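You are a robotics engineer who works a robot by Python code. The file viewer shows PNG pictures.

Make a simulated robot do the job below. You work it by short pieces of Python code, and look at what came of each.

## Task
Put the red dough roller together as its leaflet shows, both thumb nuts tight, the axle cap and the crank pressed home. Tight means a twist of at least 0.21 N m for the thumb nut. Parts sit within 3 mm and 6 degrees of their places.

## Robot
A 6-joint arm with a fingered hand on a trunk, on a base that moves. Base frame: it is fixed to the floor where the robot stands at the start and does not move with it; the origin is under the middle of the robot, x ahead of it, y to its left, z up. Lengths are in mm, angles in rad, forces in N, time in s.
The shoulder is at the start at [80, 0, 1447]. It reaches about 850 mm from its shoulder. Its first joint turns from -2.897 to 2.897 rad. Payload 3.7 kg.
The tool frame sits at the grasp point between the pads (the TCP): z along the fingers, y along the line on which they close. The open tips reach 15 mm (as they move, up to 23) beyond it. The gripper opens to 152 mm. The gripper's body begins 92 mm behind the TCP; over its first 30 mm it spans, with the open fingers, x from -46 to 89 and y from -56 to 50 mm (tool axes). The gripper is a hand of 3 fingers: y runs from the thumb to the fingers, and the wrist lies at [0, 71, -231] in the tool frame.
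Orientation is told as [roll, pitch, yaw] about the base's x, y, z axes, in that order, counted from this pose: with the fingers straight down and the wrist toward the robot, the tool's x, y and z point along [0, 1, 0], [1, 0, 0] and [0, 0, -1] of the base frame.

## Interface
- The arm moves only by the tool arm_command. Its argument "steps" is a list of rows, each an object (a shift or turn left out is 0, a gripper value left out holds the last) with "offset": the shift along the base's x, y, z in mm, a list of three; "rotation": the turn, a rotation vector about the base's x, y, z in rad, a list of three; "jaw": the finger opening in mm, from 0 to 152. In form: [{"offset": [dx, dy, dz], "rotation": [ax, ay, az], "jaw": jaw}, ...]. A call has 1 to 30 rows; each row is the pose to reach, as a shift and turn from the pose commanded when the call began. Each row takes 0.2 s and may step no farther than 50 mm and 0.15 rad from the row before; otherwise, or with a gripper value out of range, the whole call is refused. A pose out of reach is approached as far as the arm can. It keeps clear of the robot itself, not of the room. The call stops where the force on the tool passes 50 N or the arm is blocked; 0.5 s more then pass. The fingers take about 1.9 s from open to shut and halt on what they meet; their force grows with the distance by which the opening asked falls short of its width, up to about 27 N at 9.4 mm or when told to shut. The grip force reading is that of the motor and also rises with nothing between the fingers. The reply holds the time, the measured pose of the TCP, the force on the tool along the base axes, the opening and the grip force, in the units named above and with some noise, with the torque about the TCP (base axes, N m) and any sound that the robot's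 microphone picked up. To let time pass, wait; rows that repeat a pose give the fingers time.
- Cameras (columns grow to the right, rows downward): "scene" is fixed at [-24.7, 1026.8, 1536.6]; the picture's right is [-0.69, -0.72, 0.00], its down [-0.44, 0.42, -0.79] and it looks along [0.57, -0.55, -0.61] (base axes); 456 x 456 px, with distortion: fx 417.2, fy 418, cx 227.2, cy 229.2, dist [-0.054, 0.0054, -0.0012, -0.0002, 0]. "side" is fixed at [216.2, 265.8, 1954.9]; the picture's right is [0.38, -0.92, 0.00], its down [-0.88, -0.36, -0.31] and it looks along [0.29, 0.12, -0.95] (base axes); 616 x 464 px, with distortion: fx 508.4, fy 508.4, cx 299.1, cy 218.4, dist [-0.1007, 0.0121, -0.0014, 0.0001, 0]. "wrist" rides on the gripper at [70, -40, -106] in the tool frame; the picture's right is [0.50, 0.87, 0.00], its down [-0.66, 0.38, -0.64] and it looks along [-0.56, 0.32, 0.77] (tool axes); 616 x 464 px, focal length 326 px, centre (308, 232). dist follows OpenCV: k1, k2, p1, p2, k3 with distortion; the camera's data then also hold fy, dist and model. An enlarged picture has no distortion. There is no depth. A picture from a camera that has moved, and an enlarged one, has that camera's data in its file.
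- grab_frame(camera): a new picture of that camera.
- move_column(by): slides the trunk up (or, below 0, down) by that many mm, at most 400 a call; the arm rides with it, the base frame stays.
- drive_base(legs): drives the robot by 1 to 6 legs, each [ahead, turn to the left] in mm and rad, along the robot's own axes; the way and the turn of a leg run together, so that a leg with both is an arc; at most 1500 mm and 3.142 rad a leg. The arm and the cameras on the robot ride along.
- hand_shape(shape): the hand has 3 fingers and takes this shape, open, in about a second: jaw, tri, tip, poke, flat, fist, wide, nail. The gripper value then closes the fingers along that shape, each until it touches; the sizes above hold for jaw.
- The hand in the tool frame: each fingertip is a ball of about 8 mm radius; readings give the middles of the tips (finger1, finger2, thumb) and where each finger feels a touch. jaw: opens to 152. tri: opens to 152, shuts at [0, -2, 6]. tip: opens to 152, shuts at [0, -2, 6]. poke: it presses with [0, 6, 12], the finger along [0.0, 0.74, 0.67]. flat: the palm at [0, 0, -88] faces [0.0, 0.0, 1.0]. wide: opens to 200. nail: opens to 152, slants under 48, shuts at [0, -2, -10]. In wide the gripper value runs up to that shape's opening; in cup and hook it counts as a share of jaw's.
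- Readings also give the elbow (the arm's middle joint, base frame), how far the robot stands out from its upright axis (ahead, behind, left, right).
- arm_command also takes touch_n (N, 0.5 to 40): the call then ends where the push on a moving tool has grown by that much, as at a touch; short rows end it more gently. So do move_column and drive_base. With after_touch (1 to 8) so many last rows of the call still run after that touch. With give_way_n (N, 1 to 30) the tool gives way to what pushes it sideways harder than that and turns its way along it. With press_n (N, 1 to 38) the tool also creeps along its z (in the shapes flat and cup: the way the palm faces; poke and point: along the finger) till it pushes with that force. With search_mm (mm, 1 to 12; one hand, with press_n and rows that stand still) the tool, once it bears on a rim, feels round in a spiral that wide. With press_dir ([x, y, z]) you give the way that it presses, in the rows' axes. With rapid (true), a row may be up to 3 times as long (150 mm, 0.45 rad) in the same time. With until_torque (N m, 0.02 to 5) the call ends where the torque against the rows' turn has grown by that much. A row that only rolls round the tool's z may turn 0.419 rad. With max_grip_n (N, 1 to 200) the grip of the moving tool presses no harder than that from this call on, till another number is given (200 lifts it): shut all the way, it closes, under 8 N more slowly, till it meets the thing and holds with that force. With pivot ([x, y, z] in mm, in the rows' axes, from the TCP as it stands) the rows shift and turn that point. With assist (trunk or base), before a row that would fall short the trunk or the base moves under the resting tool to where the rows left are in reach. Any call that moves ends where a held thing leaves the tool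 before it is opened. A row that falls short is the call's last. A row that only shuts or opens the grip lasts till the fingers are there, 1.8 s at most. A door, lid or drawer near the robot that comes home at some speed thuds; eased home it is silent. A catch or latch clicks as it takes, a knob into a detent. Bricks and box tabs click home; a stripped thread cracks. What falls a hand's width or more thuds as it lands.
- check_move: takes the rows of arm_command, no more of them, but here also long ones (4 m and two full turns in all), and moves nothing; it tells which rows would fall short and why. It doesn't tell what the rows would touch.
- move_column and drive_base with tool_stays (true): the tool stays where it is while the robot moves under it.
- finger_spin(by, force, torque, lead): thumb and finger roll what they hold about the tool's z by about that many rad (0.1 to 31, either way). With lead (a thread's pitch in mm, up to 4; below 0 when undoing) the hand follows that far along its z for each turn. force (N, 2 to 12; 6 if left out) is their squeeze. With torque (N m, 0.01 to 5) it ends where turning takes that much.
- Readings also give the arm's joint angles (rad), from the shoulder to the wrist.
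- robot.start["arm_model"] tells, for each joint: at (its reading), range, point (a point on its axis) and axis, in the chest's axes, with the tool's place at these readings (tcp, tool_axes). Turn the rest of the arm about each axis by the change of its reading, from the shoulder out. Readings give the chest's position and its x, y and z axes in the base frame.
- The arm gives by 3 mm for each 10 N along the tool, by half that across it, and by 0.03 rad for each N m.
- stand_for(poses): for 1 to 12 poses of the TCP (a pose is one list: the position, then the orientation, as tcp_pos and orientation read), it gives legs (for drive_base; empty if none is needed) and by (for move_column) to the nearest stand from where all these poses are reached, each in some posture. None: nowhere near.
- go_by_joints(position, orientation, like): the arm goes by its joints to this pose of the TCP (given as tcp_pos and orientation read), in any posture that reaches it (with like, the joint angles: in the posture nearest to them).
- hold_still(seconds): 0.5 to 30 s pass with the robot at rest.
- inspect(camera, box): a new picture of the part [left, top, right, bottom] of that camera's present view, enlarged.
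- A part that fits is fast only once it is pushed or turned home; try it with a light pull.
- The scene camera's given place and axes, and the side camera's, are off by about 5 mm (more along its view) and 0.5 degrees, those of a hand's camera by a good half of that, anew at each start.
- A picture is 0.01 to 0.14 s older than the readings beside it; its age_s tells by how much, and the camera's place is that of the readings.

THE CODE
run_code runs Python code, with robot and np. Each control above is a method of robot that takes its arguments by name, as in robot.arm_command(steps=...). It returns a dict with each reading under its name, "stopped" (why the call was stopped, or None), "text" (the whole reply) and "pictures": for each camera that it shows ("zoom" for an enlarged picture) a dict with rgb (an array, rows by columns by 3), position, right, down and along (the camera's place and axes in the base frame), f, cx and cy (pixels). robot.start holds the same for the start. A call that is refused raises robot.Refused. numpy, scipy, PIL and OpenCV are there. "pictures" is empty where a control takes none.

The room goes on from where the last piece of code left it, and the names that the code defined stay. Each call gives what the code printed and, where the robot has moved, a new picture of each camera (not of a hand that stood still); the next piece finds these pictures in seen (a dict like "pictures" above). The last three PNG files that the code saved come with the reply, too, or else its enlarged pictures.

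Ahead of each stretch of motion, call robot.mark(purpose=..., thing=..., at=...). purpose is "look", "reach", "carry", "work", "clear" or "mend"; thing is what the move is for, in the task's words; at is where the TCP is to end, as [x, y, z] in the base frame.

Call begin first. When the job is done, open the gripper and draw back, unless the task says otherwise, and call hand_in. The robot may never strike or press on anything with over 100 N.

Request:
begin()

```text
The code runs in /workdir/runs/start0.
time_s: 0.0
tcp_pos: [520.1, -124.9, 922.7]
orientation: [0.0, 0.001, -0.001]
contact_force: [0.8, -0.1, -0.1]
wrist_torque: [0.02, -0.02, 0.01]
gripper_width: 152.0
grip_force: 0.0
shape: jaw
fingertips: [[73.4, 42.4, 6.1], [-73.1, 42.6, 5.3], [0.7, -83.6, 6.1]]
joint angles: [0.239, 0.855, 0.0, 0.476, -0.169, -2.011, -0.258]
elbow: [353.9, -69.3, 1248.0]
trunk travel left (down, up): [-807.0, 33.0]
robot x, y, heading: [1.8, 0.1, -0.006]
stands out: [648.0, 268.0, 304.0, 304.0]
chest position: [-0.4, -0.5, 1446.2]
chest axes: [[1.0, 0.0, 0.0], [0.0, 1.0, 0.0], [0.0, 0.0, 1.0]]
at 0 s; pictures: scene, wrist, side
```

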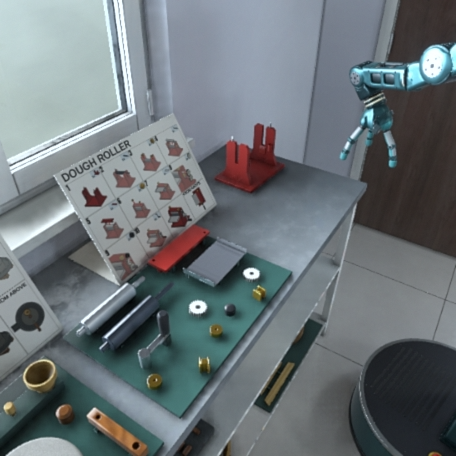

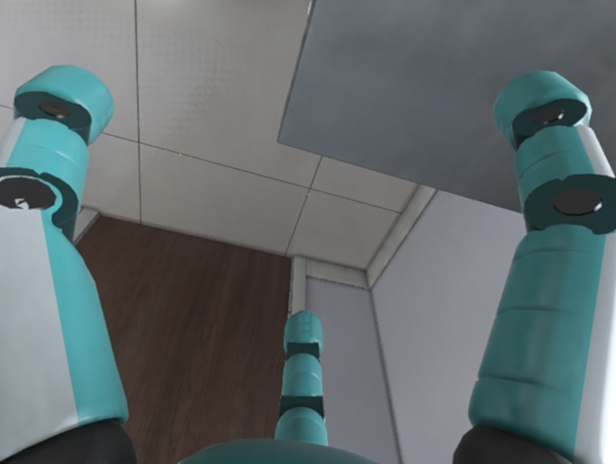

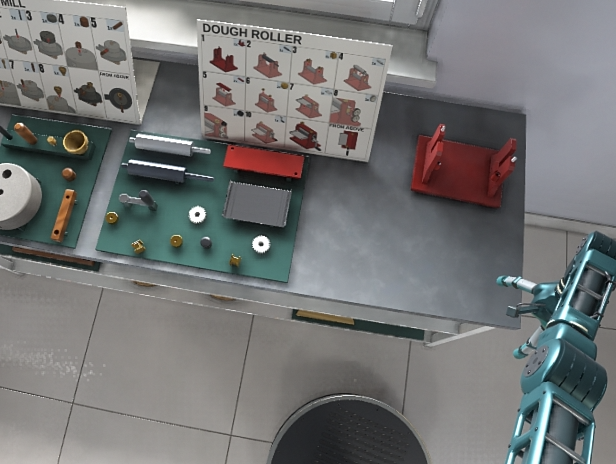

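```python
import numpy as np, cv2
from PIL import Image
print(robot.start.keys())
for k,v in robot.start['pictures'].items():
    print(k,{a:(b if a!='rgb' else b.shape) for a,b in v.items()})
print(robot.start['arm_model'])
r=robot.inspect(camera='side',box=[190,10,400,170])
print(r['text']); z=r['pictures']['zoom']; print({a:(b if a!='rgb' else b.shape) for a,b in z.items()})
```

```text
dict_keys(['stopped', 'text', 'time_s', 'tcp_pos', 'orientation', 'contact_force', 'wrist_torque', 'gripper_width', 'grip_force', 'shape', 'fingertips', 'joint angles', 'elbow', 'trunk travel left (down, up)', 'robot x, y, heading', 'stands out', 'chest position', 'chest axes', 'pictures', 'arm_model'])
scene {'position': array([ -24.7, 1026.8, 1536.6]), 'right': array([-0.6927, -0.7212,  0.    ]), 'down': array([-0.4401,  0.4228, -0.7922]), 'along': array([ 0.5713, -0.5488, -0.6103]), 'f': 417.2, 'cx': 227.2, 'cy': 229.2, 'fy': 418.0, 'dist': array([-0.054 ,  0.0054, -0.0012, -0.0002,  0.    ]), 'model': 'radial', 'age_s': 0.1, 'rgb': (456, 456, 3)}
wrist {'position': array([ 479. ,  -55.5, 1028.9]), 'right': array([ 8.674e-01,  4.976e-01, -4.000e-04]), 'down': array([ 0.3807, -0.663 ,  0.6446]), 'along': array([ 0.3205, -0.5592, -0.7645]), 'f': 326.2, 'cx': 308.0, 'cy': 232.0, 'age_s': 0.038, 'rgb': (464, 616, 3)}
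side {'position': array([ 216.2,  265.8, 1954.9]), 'right': array([ 0.3836, -0.9235,  0.    ]), 'down': array([-0.8782, -0.3648, -0.3093]), 'along': array([ 0.2857,  0.1187, -0.9509]), 'f': 508.4, 'cx': 299.1, 'cy': 218.4, 'fy': 508.4, 'dist': array([-1.007e-01,  1.210e-02, -1.400e-03,  1.000e-04,  0.000e+00]), 'model': 'radial', 'age_s': 0.072, 'rgb': (464, 616, 3)}
{'at': [0.23946, 0.85504, 0.0, 0.47647, -0.1693, -2.0101, -0.25761], 'range': [[-2.86234, 2.86234], [-1.15192, 2.16421], [0.0, 0.0], [0.03491, 2.56563], [-2.86234, 2.86234], [-2.00713, 0.95993], [-3.00197, 3.00197]], 'point': [[79.9, 0.1, 98.3], [79.9, 0.1, 0.1], [155.0, -18.3, -67.1], [352.5, -66.5, -197.4], [423.5, -83.8, -251.3], [591.4, -124.9, -293.4], [546.4, -124.9, -347.1]], 'axis': [[0.0, 0.0, -1.0], [-0.2372, -0.9715, 0.0], [0.0, 0.0, 0.0], [-0.2372, -0.9715, 0.0], [0.9438, -0.2305, -0.2368], [-0.1951, -0.967, 0.1637], [-0.6428, 0.0, -0.7661]], 'slides': [False, False, False, False, False, False, False], 'tcp': [520.7, -124.9, -524.0], 'tool_axes': [[0.0, 1.0, 0.0], [1.0, 0.0, 0.0], [0.0, 0.0, -1.0]]}
2.81 times; it has an f, cx and cy of its own
{'position': array([ 216.2,  265.8, 1954.9]), 'right': array([ 0.3836, -0.9235,  0.    ]), 'down': array([-0.8782, -0.3648, -0.3093]), 'along': array([ 0.2857,  0.1187, -0.9509]), 'f': 1429.9, 'cx': 319.9, 'cy': 598.0, 'age_s': 0.072, 'rgb': (462, 616, 3)}
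at 0 s; pictures: 002_zoom.png
```

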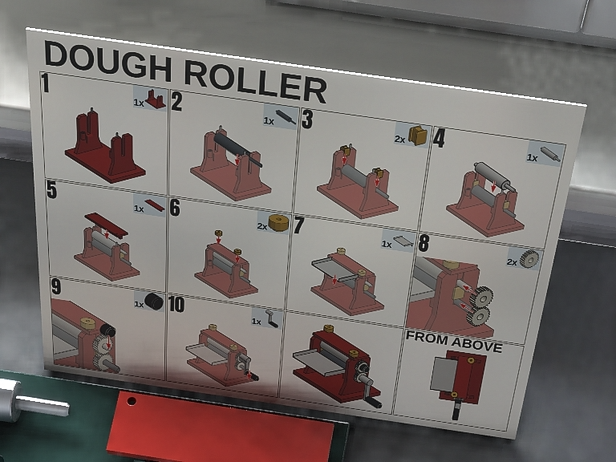

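```python
def zoom(cam,box,name=None,scale=1):
    r=robot.inspect(camera=cam,box=[int(b) for b in box]); z=r['pictures']['zoom']
    if name:
        im=Image.fromarray(z['rgb'])
        if scale!=1: im=im.resize((int(im.width*scale),int(im.height*scale)),Image.LANCZOS)
        im.save(name)
    return z
zs=[]
zoom('side',[196,30,296,105],'a.png',1.7)
zoom('side',[286,38,386,113],'b.png',1.7)
zoom('side',[196,85,296,160],'c.png',1.7)
```

```text
at 0 s; pictures: a.png, b.png, c.png
```

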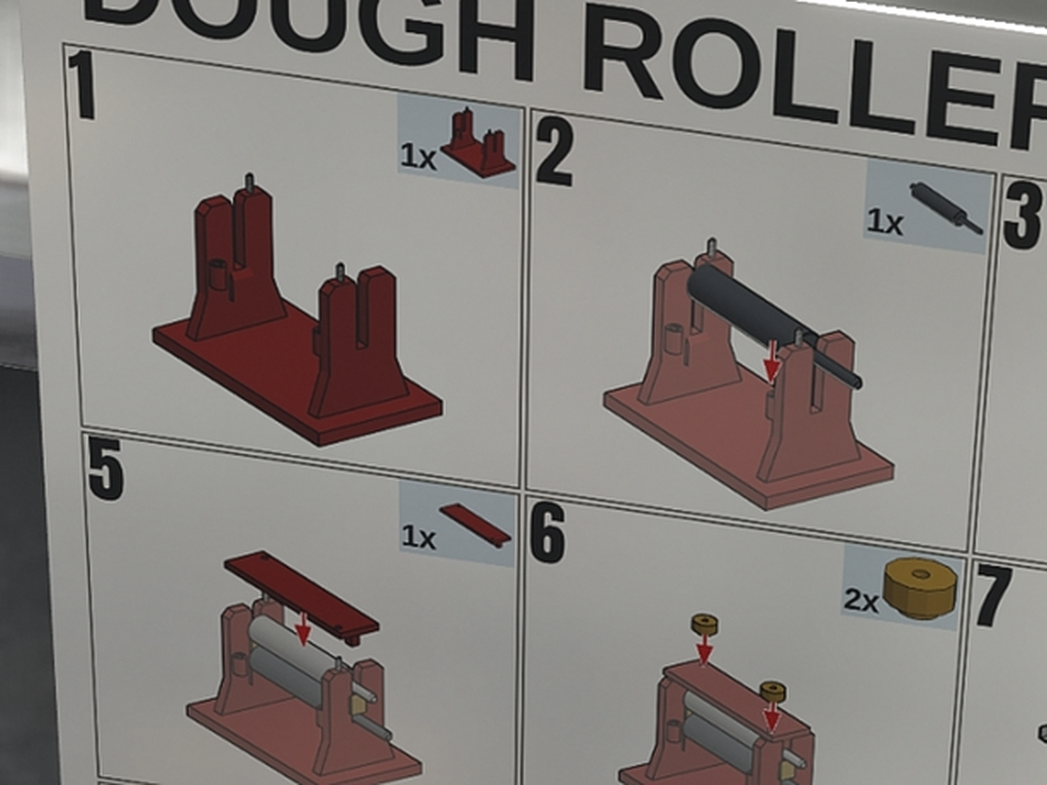

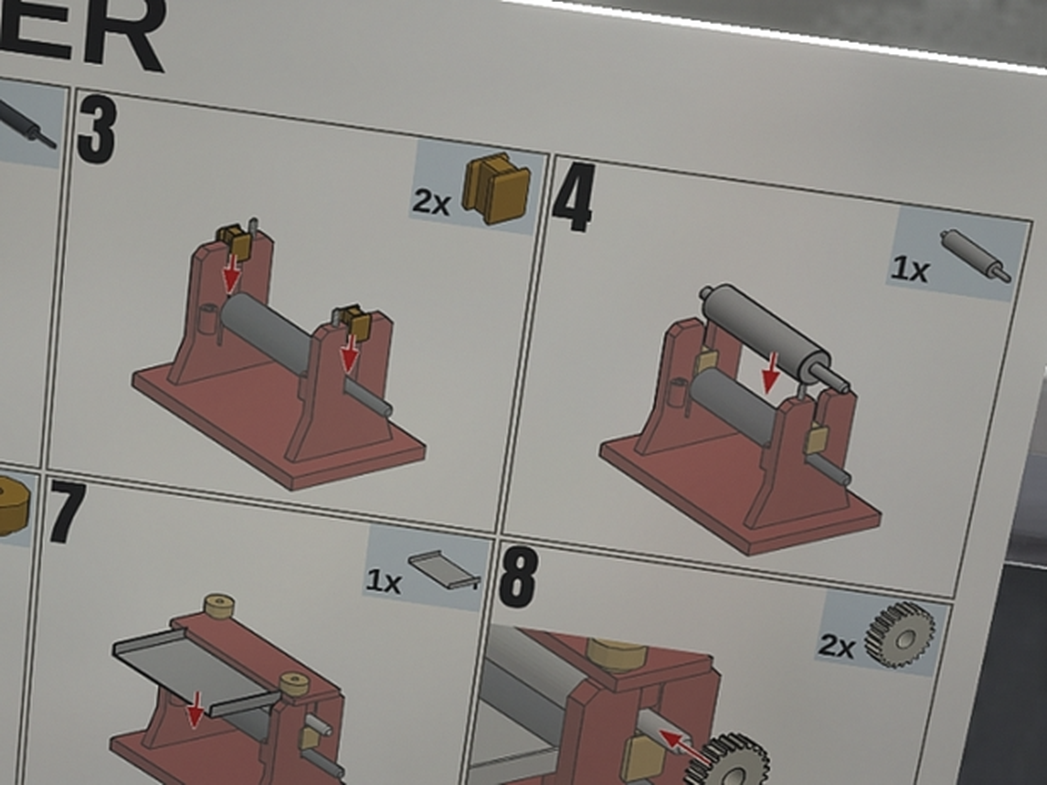

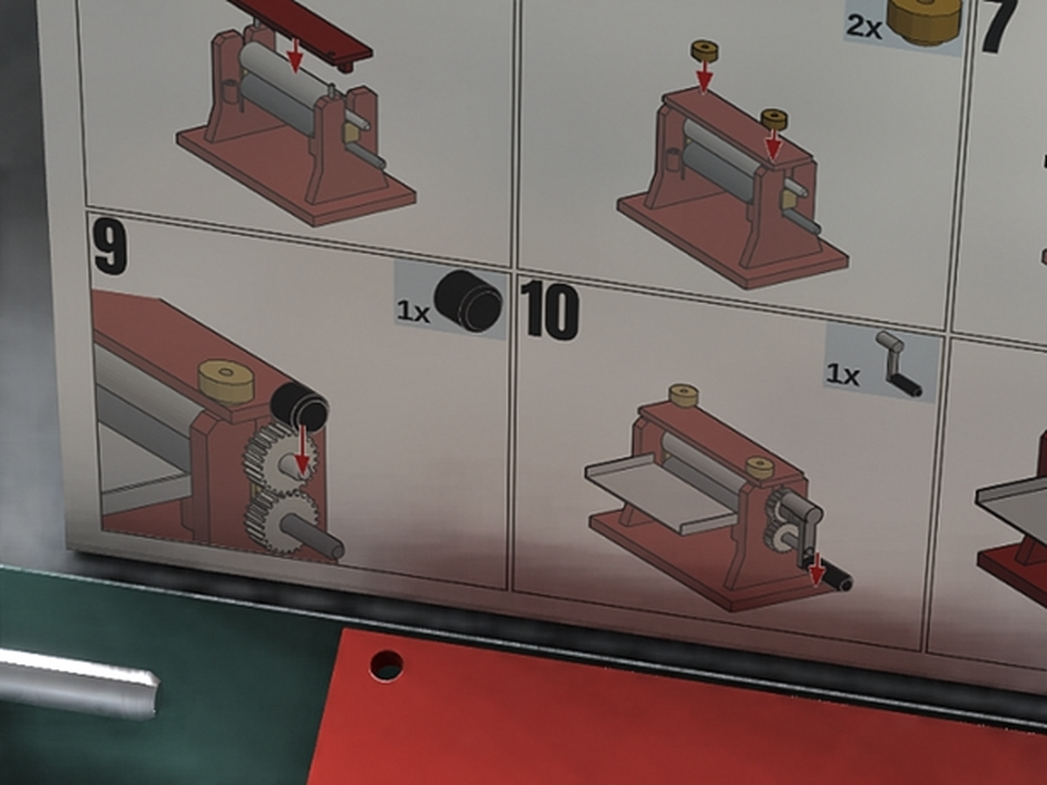

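```python
zoom('side',[280,85,380,160],'a.png',1.7)
zoom('side',[410,115,530,215],'b.png',1.7)
zoom('scene',[205,115,295,200],'c.png',2)
```

```text
at 0 s; pictures: a.png, b.png, c.png
```

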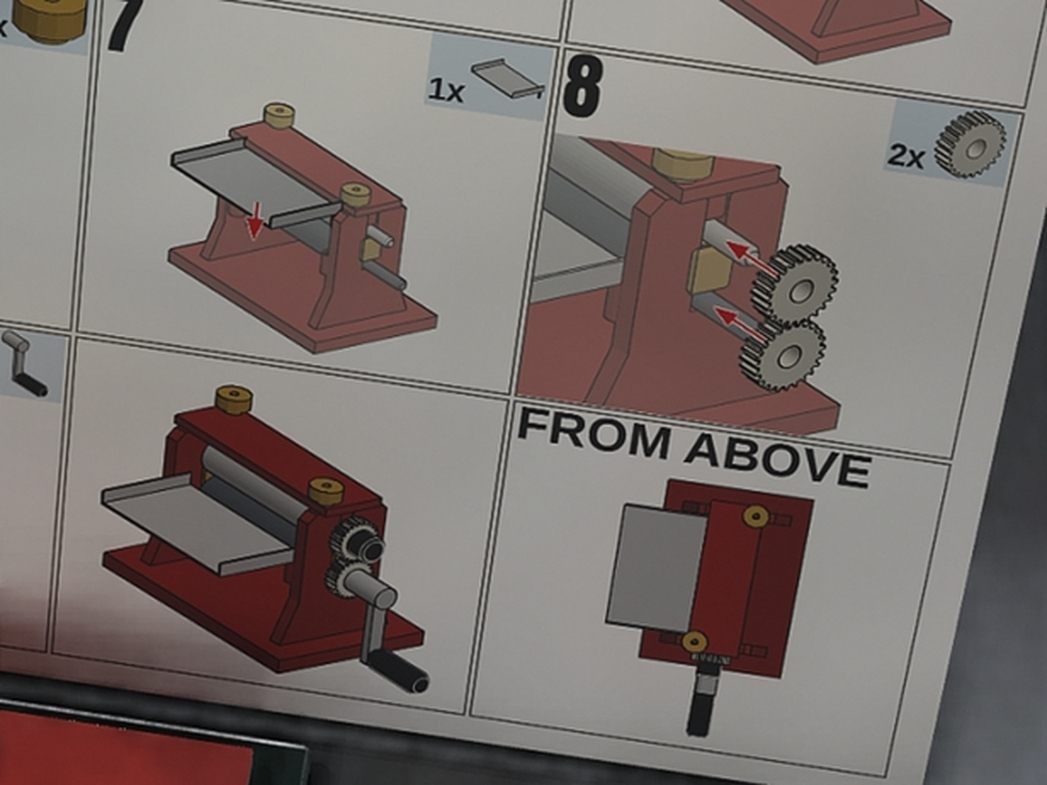

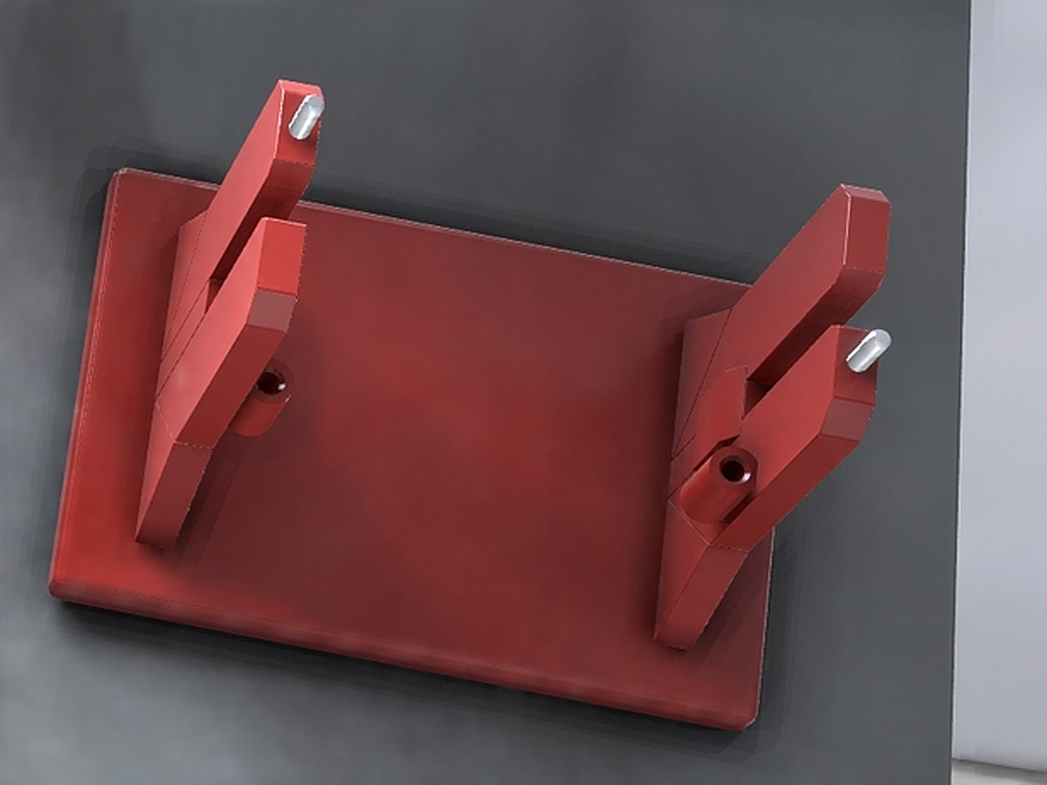

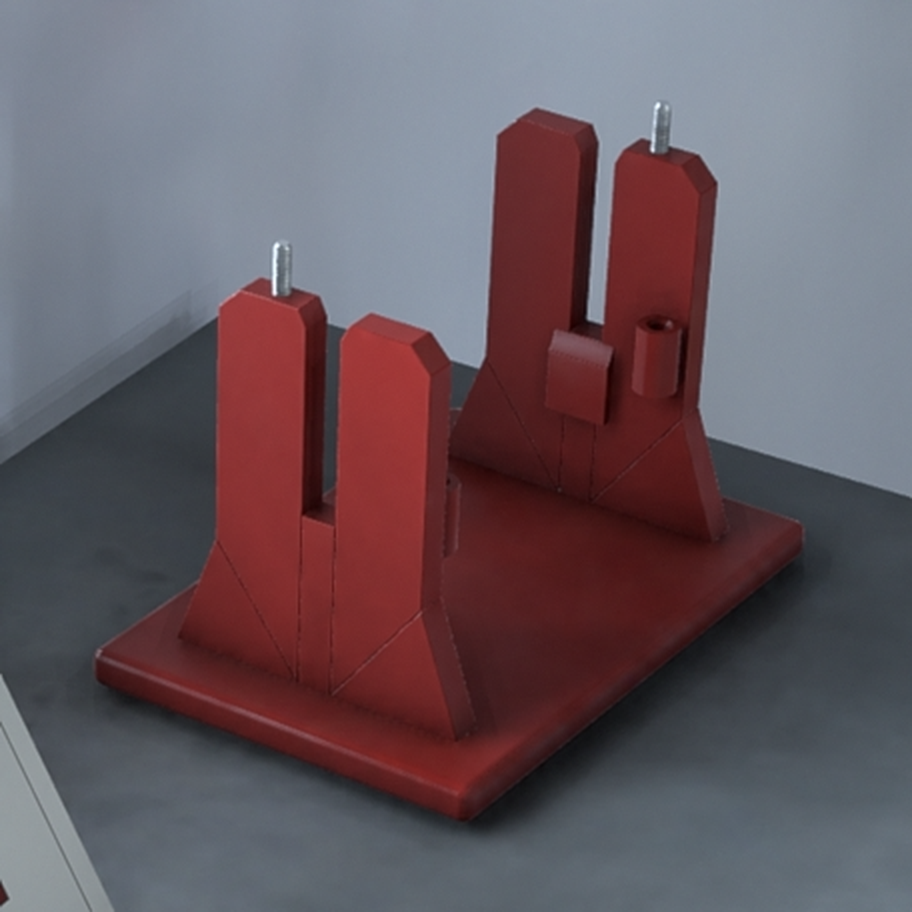

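```python
zoom('side',[110,120,220,200],'a.png',1.7)
zoom('side',[210,135,320,235],'b.png',1.7)
zoom('side',[95,180,215,270],'c.png',1.7)
```

```text
at 0 s; pictures: a.png, b.png, c.png
```

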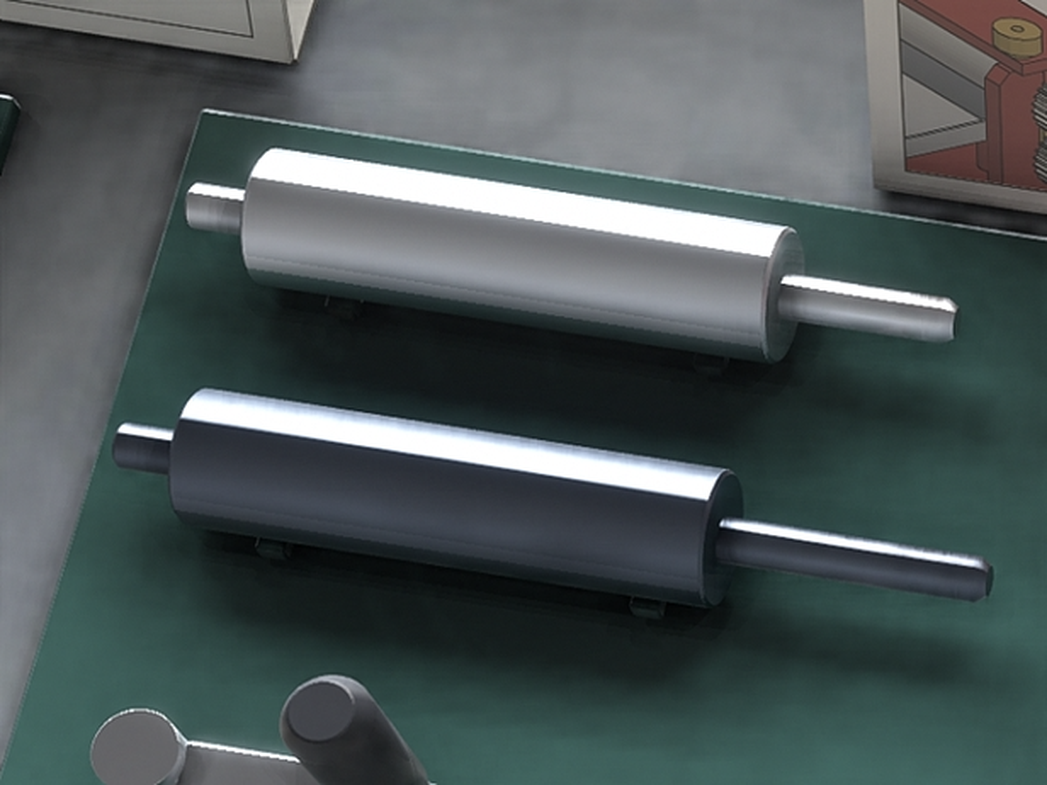

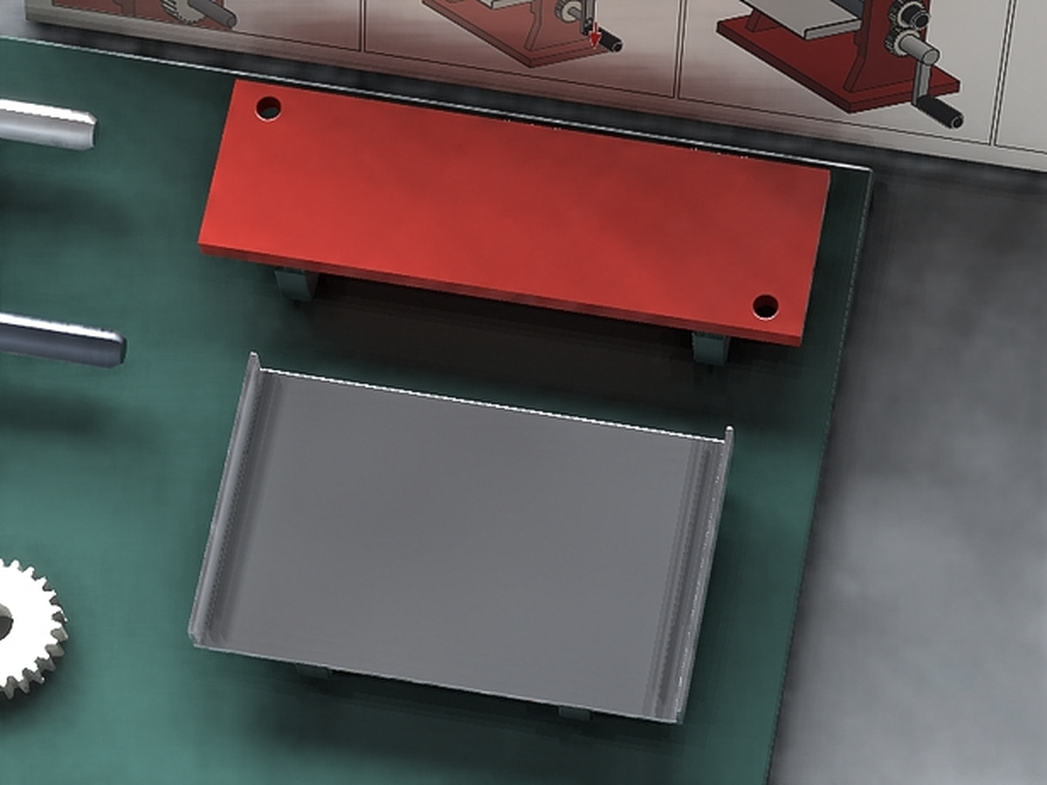

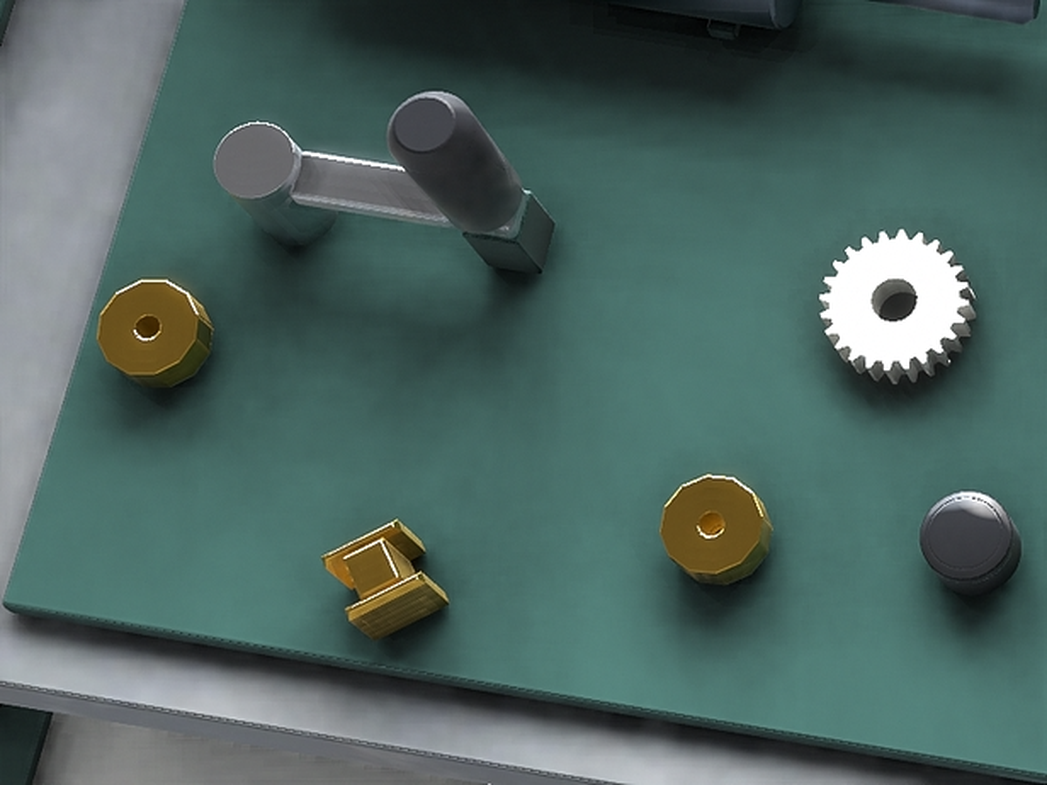

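```python
zoom('scene',[70,265,180,360],'a.png',2)
zoom('scene',[145,220,275,320],'b.png',2)
zoom('scene',[130,295,240,400],'c.png',2)
```

```text
at 0 s; pictures: a.png, b.png, c.png
```

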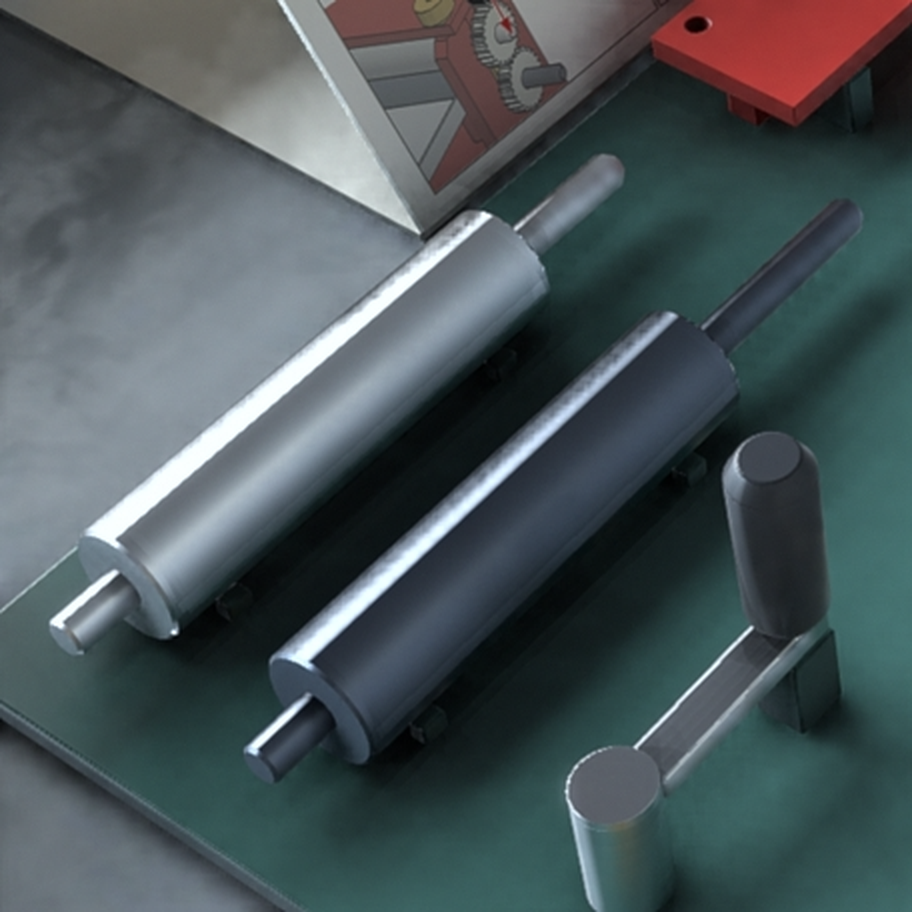

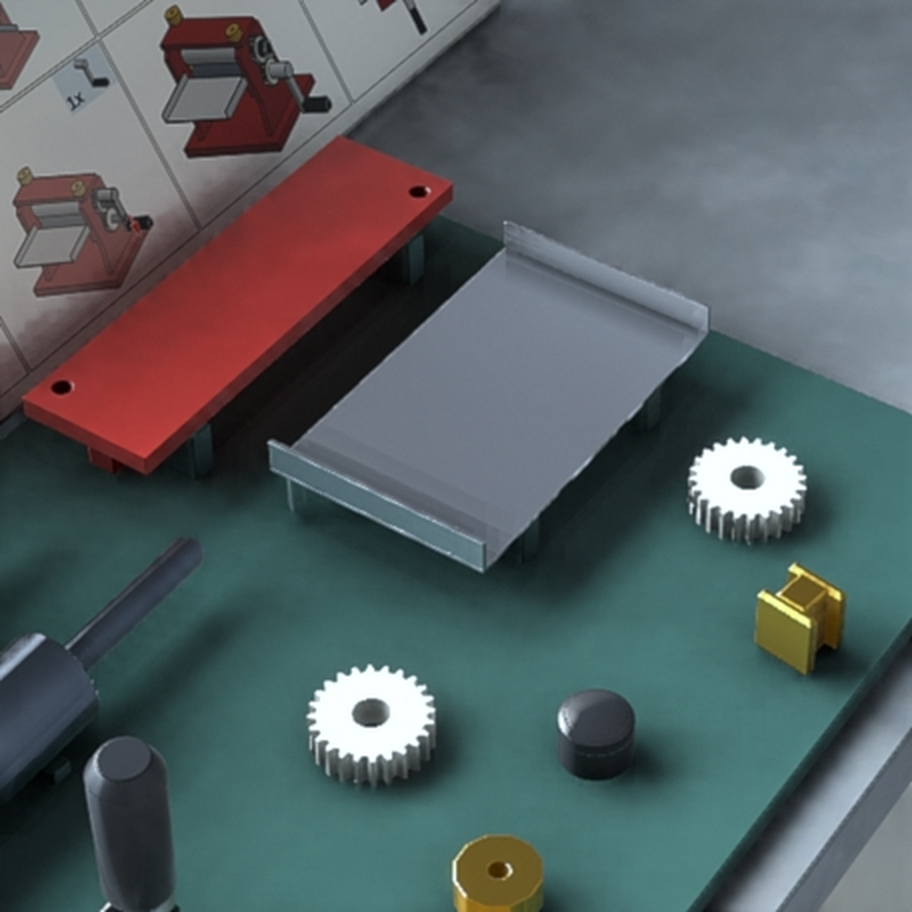

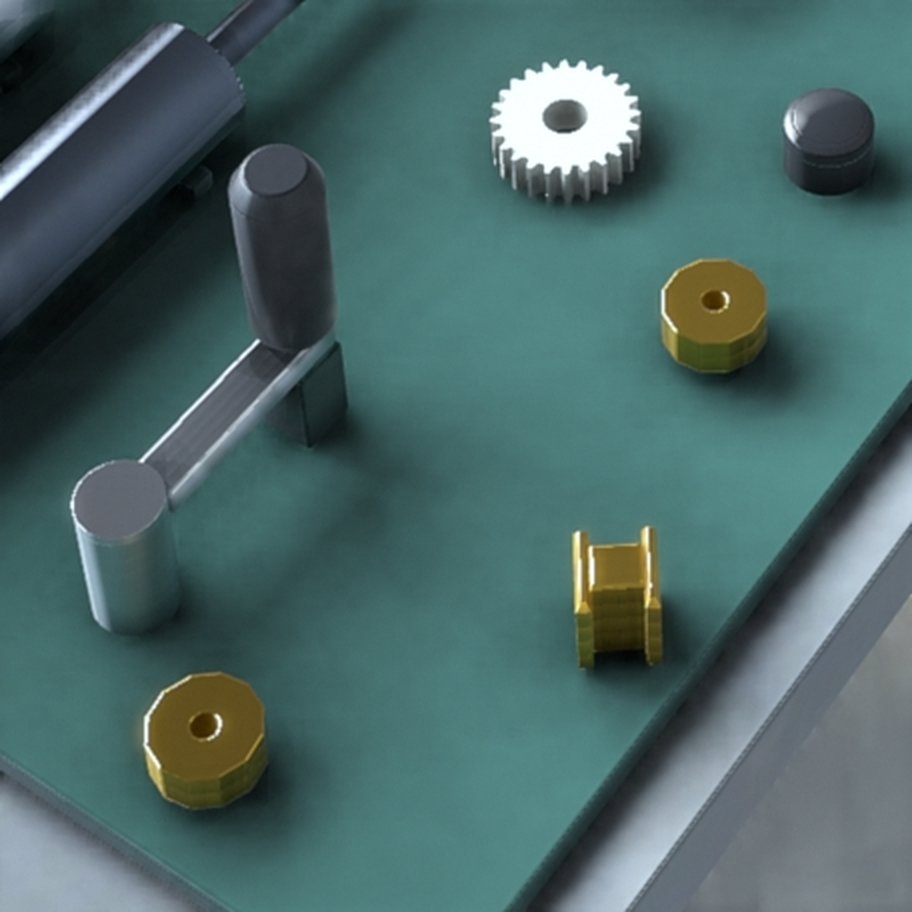

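```python
from scipy.spatial.transform import Rotation as Rot
from scipy.optimize import least_squares
np.set_printoptions(precision=2,suppress=True,linewidth=160)
Z={}
def zm(key,cam,box,name=None,scale=None):
    r=robot.inspect(camera=cam,box=[int(b) for b in box]); z=dict(r['pictures']['zoom'])
    if scale is None: scale={'side':1.7,'scene':2,'wrist':1.7}[cam]
    im=Image.fromarray(z['rgb']); W,H=int(im.width*scale),int(im.height*scale)
    z['sx']=W/im.width; z['sy']=H/im.height; z['cam']=cam
    im=im.resize((W,H),Image.LANCZOS); z['big']=np.array(im)
    if name: im.save(name)
    Z[key]=z
    return z
CORR={'side':(np.zeros(3),np.zeros(3)),'scene':(np.zeros(3),np.zeros(3))}
def campose(z,corr=None):
    corr=corr or CORR
    R=np.array([z['right'],z['down'],z['along']]).T; p=np.array(z['position'],float)
    u,_,vt=np.linalg.svd(R); R=u@vt
    c=z.get('cam')
    if c in ('side','scene'):
        dp,dr=corr[c]; R=Rot.from_rotvec(dr).as_matrix()@R; p=p+dp
    elif c=='wrist' and 'wrist' in corr:
        dp,dr=corr['wrist']; p=p+R@dp; R=R@Rot.from_rotvec(dr).as_matrix()
    return p,R
def ray(key,uv,corr=None):
    z=Z[key]; p,R=campose(z,corr)
    u=(uv[0]+.5)/z['sx']-.5; v=(uv[1]+.5)/z['sy']-.5
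    d=R@np.array([(u-z['cx'])/z['f'],(v-z['cy'])/z['f'],1.]); return p,d/np.linalg.norm(d)
def proj(key,P,corr=None):
    z=Z[key]; p,R=campose(z,corr); q=(np.atleast_2d(P)-p)@R
    u=q[:,0]/q[:,2]*z['f']+z['cx']; v=q[:,1]/q[:,2]*z['f']+z['cy']
    return np.squeeze(np.c_[(u+.5)*z['sx']-.5,(v+.5)*z['sy']-.5])
def tri(*obs,corr=None):
    A=np.zeros((3,3));b=np.zeros(3);rs=[ray(k,uv,corr) for k,uv in obs]
    for p,d in rs:
        M=np.eye(3)-np.outer(d,d);A+=M;b+=M@p
    X=np.linalg.solve(A,b)
    return X,[round(float(np.linalg.norm(np.cross(X-p,d))),2) for p,d in rs]
def onz(key,uv,h,corr=None):
    p,d=ray(key,uv,corr); return p+d*(h-p[2])/d[2]
zm('sF','side',[410,115,530,215]); zm('cF','scene',[205,115,295,200])
zm('sR','side',[110,120,220,200]); zm('sT','side',[210,135,320,235]); zm('sS','side',[95,180,215,270])
zm('cR','scene',[70,265,180,360]); zm('cT','scene',[145,220,275,320]); zm('cS','scene',[130,295,240,400])
pts={
'studL_top':(('sF',(314,103)),('cF',(282,243))),
'studR_top':(('sF',(880,338)),('cF',(662,103))),
'studL_base':(('sF',(299,131)),('cF',(282,292))),
'studR_base':(('sF',(857,363)),('cF',(660,150))),
'sockR':(('sF',(734,467)),('cF',(659,323))),
'baseNL':(('sF',(52,582)),('cF',(466,790))),
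'baseFL':(('sF',(120,170)),('cF',(98,652))),
'baseNR':(('sF',(755,715)),('cF',(802,524))),
'holeL':(('sT',(268,108)),('cT',(62,386))),
'holeR':(('sT',(765,306)),('cT',(420,191))),
'gear1':(('sS',(894,299)),('cS',(565,116))),
'nut1':(('sS',(711,524)),('cS',(714,300))),
'nut2':(('sS',(147,326)),('cS',(205,725))),
'hub':(('sS',(255,160)),('cS',(118,499))),
'handle':(('sS',(425,124)),('cS',(275,170))),
'blk1':(('sS',(372,567)),('cS',(617,566))),
}
for k,o in pts.items(): print(k,*tri(*o))
zm('sH','side',[480,255,580,375],'a.png'); zm('cH','scene',[325,90,415,180],'b.png')
zm('sG','side',[190,220,290,290],'c.png')
```

```text
studL_top [830.24 177.5  971.75] [3.0, 3.0]
studR_top [821.53  10.62 970.43] [3.02, 3.02]
studL_base [830.27 177.27 955.25] [3.01, 3.01]
studR_base [821.49  10.26 953.96] [2.89, 2.89]
sockR [807.78  21.03 899.84] [2.96, 2.96]
baseNL [732.44 189.35 822.47] [3.8, 3.8]
baseFL [876.85 214.77 821.62] [3.61, 3.61]
baseNR [775.56 -26.3  818.28] [3.45, 3.45]
holeL [654.27 623.07 845.48] [3.46, 3.46]
holeR [652.48 456.22 843.95] [3.2, 3.2]
gear1 [475.69 633.55 827.18] [3.32, 3.32]
nut1 [398.03 649.3  832.06] [3.44, 3.44]
nut2 [388.32 816.66 834.32] [3.08, 3.08]
hub [438.23 802.66 855.46] [3.18, 3.18]
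handle [452.76 740.14 909.52] [2.72, 2.72]
blk1 [350.77 724.1  841.65] [3.08, 3.08]
at 0 s; pictures: a.png, b.png, c.png
```

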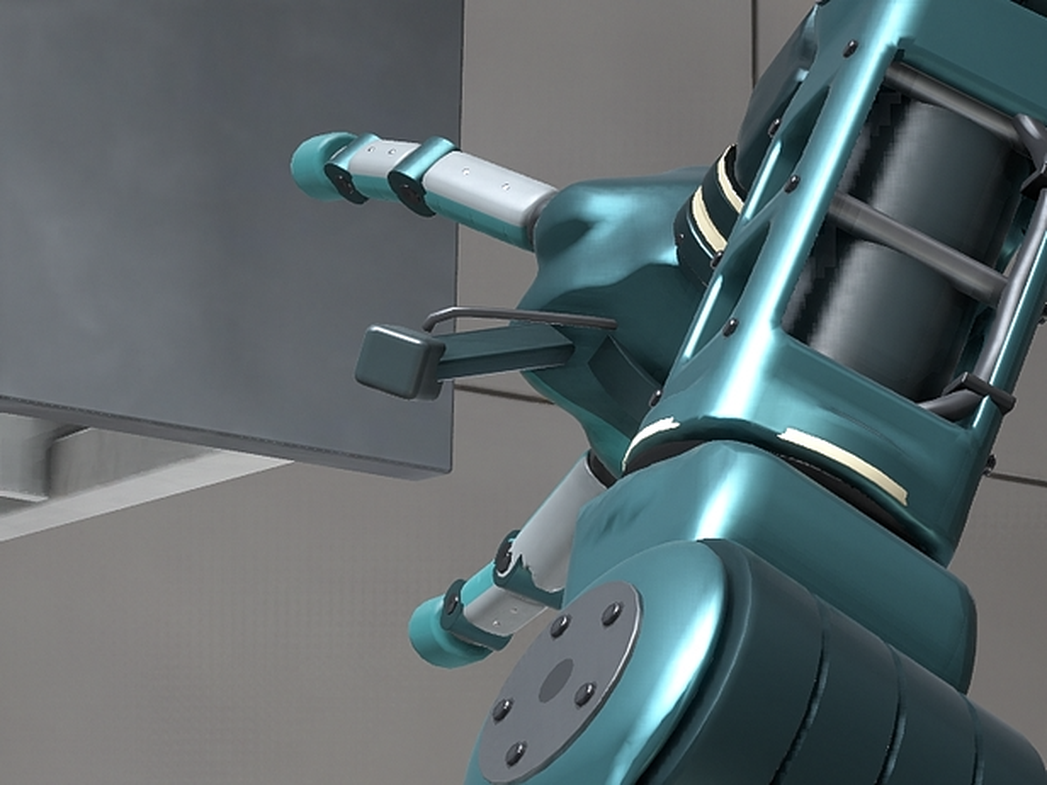

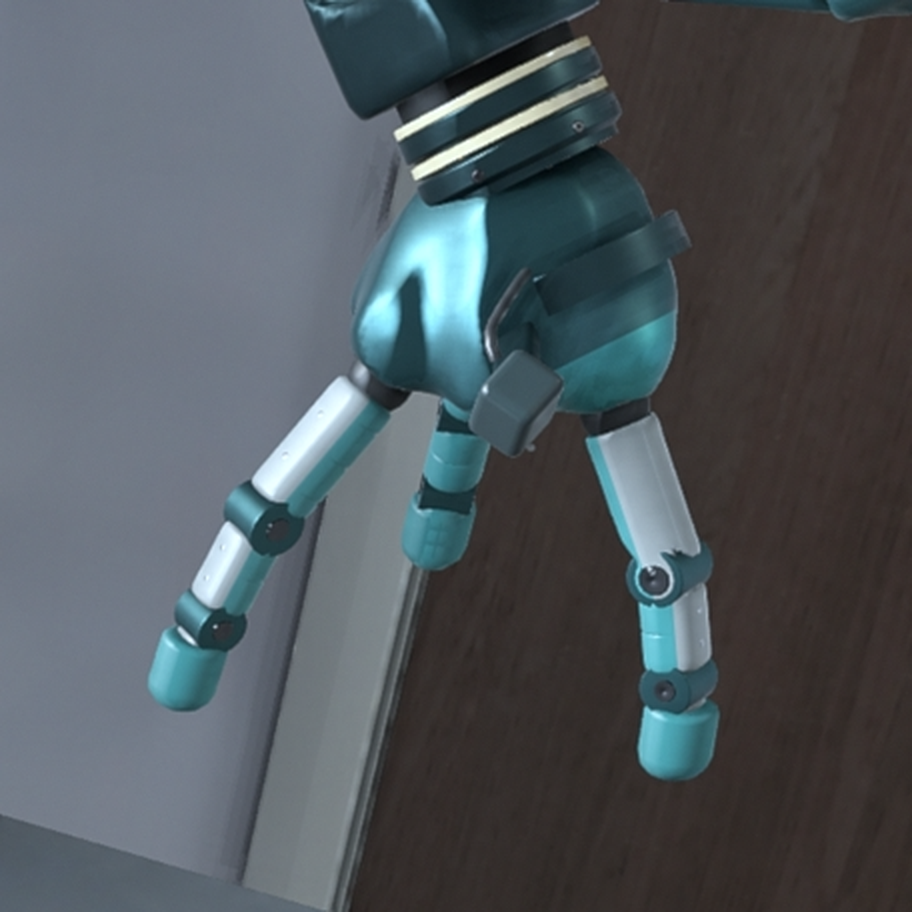

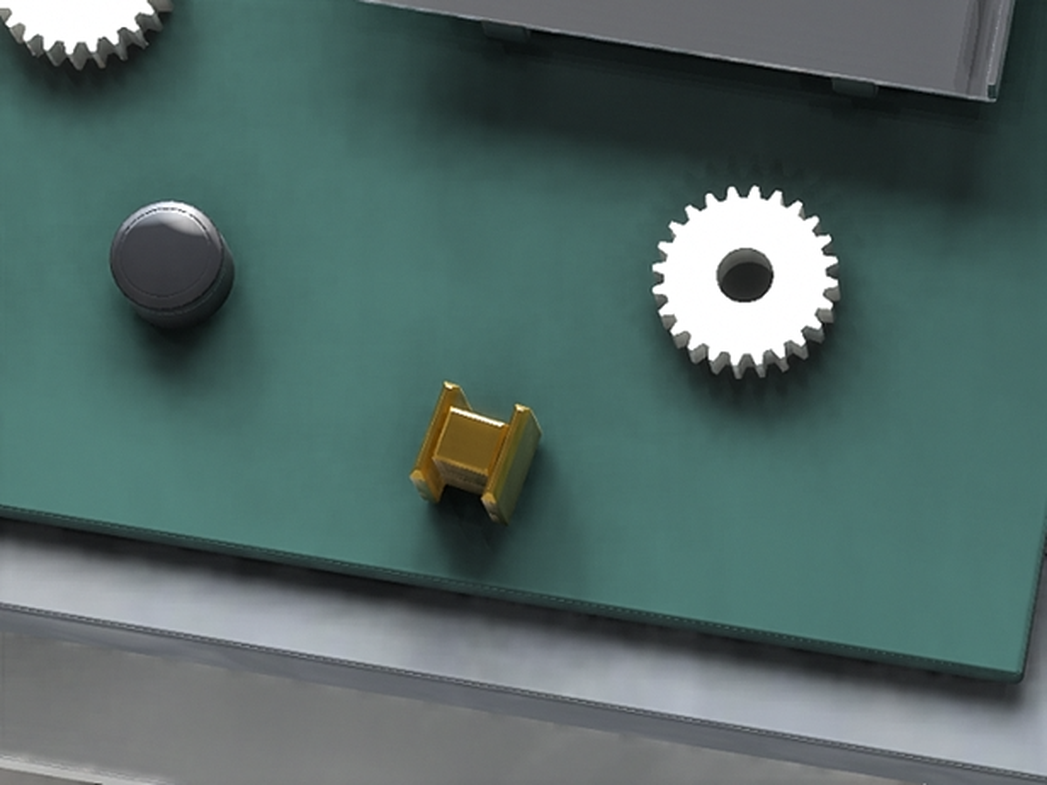

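```python
import time
zm('cAll','scene',[0,0,456,456],'a.png',2.2); zm('sAll','side',[0,0,616,464],'b.png',2)
zm('cB','scene',[220,200,456,456],'c.png',2)
```

```text
at 0 s; pictures: a.png, b.png, c.png
```

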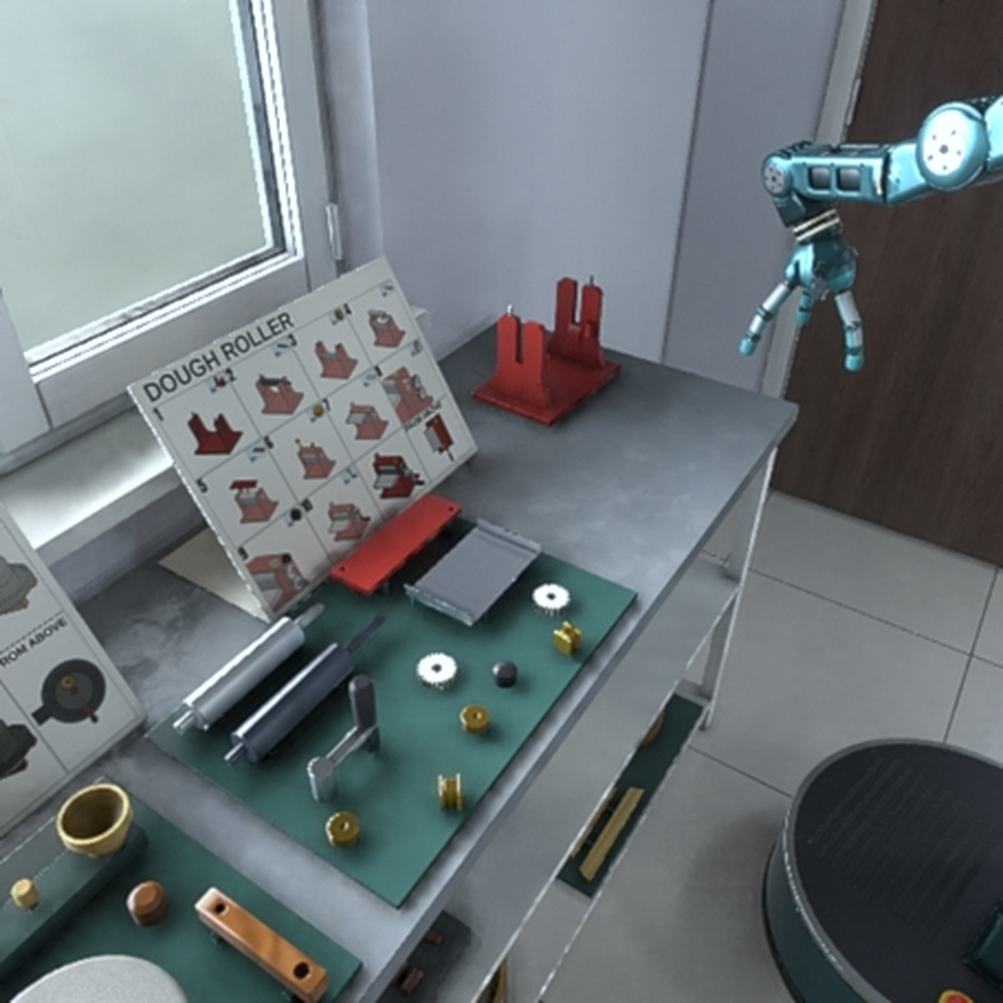

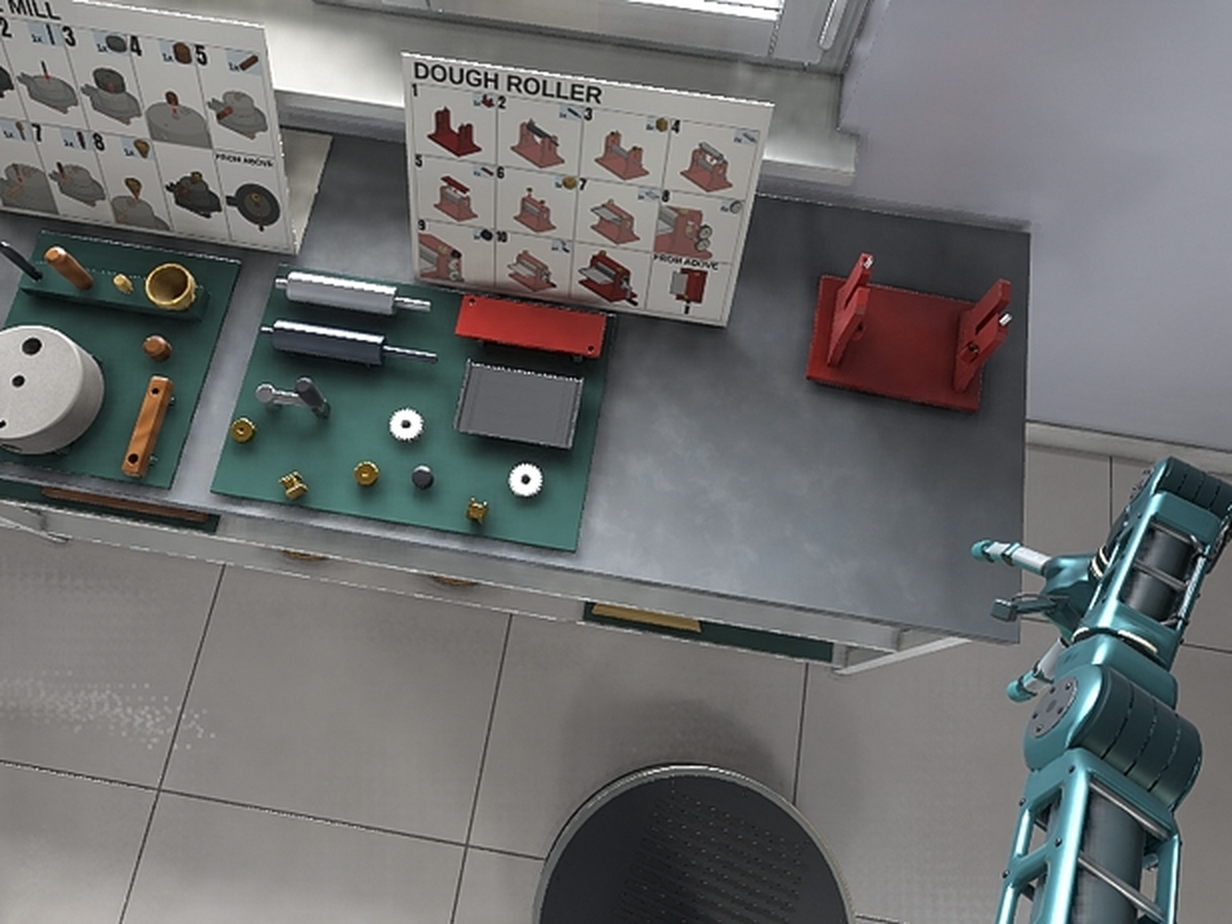

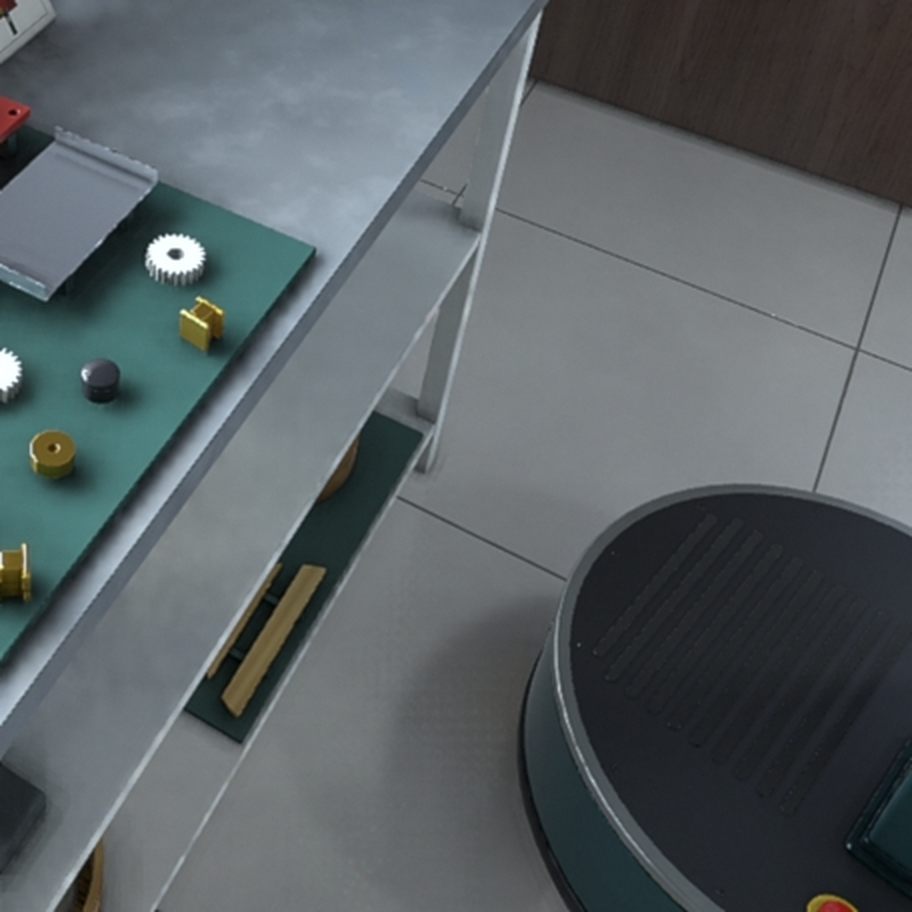

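```python
print('corner',tri(('sAll',(1020,637)),('cAll',(797,405))))
print('matFR',tri(('sAll',(576,548)),('cAll',(636,594))))
print('matFL',tri(('sAll',(212,490)),('cAll',(398,904))))
print('matBL',tri(('sAll',(281,265)),('cAll',(147,735))))
print('leafBL',tri(('sAll',(416,281)),('cAll',(269,620))))
print('leafBR',tri(('sAll',(727,324)),('cAll',(478,452))))
print('leafTL',tri(('sAll',(402,54)),('cAll',(128,384))))
print('leafTR',tri(('sAll',(774,103)),('cAll',(385,259))))
for uv in [(1020,637),(1030,222),(10,477),(600,570),(760,193)]: print(uv,onz('sAll',uv,808))
print('leg',onz('sAll',(836,674),0),onz('cB',(428,474),0))
print('wall',onz('sAll',(1030,445),0),onz('sAll',(1150,460),0),onz('cB',(540,80),0),onz('cB',(905,205),0))
def Rtool(o): 
    return Rot.from_euler('xyz',o).as_matrix()@np.array([[0,1,0],[1,0,0],[0,0,-1.]]).T
def orient(R): return Rot.from_matrix(R@np.array([[0,1,0],[1,0,0],[0,0,-1.]])).as_euler('xyz')
s=robot.start; R0=Rtool(s['orientation'])
for f in s['fingertips']:
    P=np.array(s['tcp_pos'])+R0@np.array(f); print(P,proj('sH',P),proj('cH',P))
```

```text
corner (array([ 521.11, -155.92,  798.7 ]), [1.77, 1.77])
matFR (array([415.27, 376.78, 808.02]), [2.35, 2.35])
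matFL (array([308.36, 821.15, 816.37]), [3.06, 3.06])
matBL (array([615.95, 891.93, 816.61]), [3.44, 3.44])
leafBL (array([667.1 , 716.69, 815.85]), [6.52, 6.52])
leafBR (array([766.64, 308.95, 807.23]), [1.21, 1.21])
leafTL (array([ 809.28,  749.98, 1077.55]), [2.9, 2.9])
leafTR (array([ 911.83,  342.48, 1067.51]), [0.57, 0.57])
(1020, 637) [ 516.98 -153.09  808.  ]
(1030, 222) [1067.83  -22.54  808.  ]
(10, 477) [ 223.98 1065.51  808.  ]
(600, 570) [399.39 338.36 808.  ]
(760, 193) [968.86 334.4  808.  ]
leg [ 516.56 -126.75    0.  ] [ 533.57 -119.82   -0.  ]
wall [1134.64 -363.8     0.  ] [1200.51 -610.27    0.  ] [ 906.61 -976.12    0.  ] [  318.27 -1106.15     0.  ]
[562.57 -51.54 916.56] [326.06 168.5 ] [200.37 690.83]
[ 562.62 -198.04  917.36] [762.32 337.98] [445.72 546.03]
[ 436.49 -124.12  916.68] [441.67 616.64] [679.65 752.61]
at 0 s; pictures: none, as the robot has not moved
```

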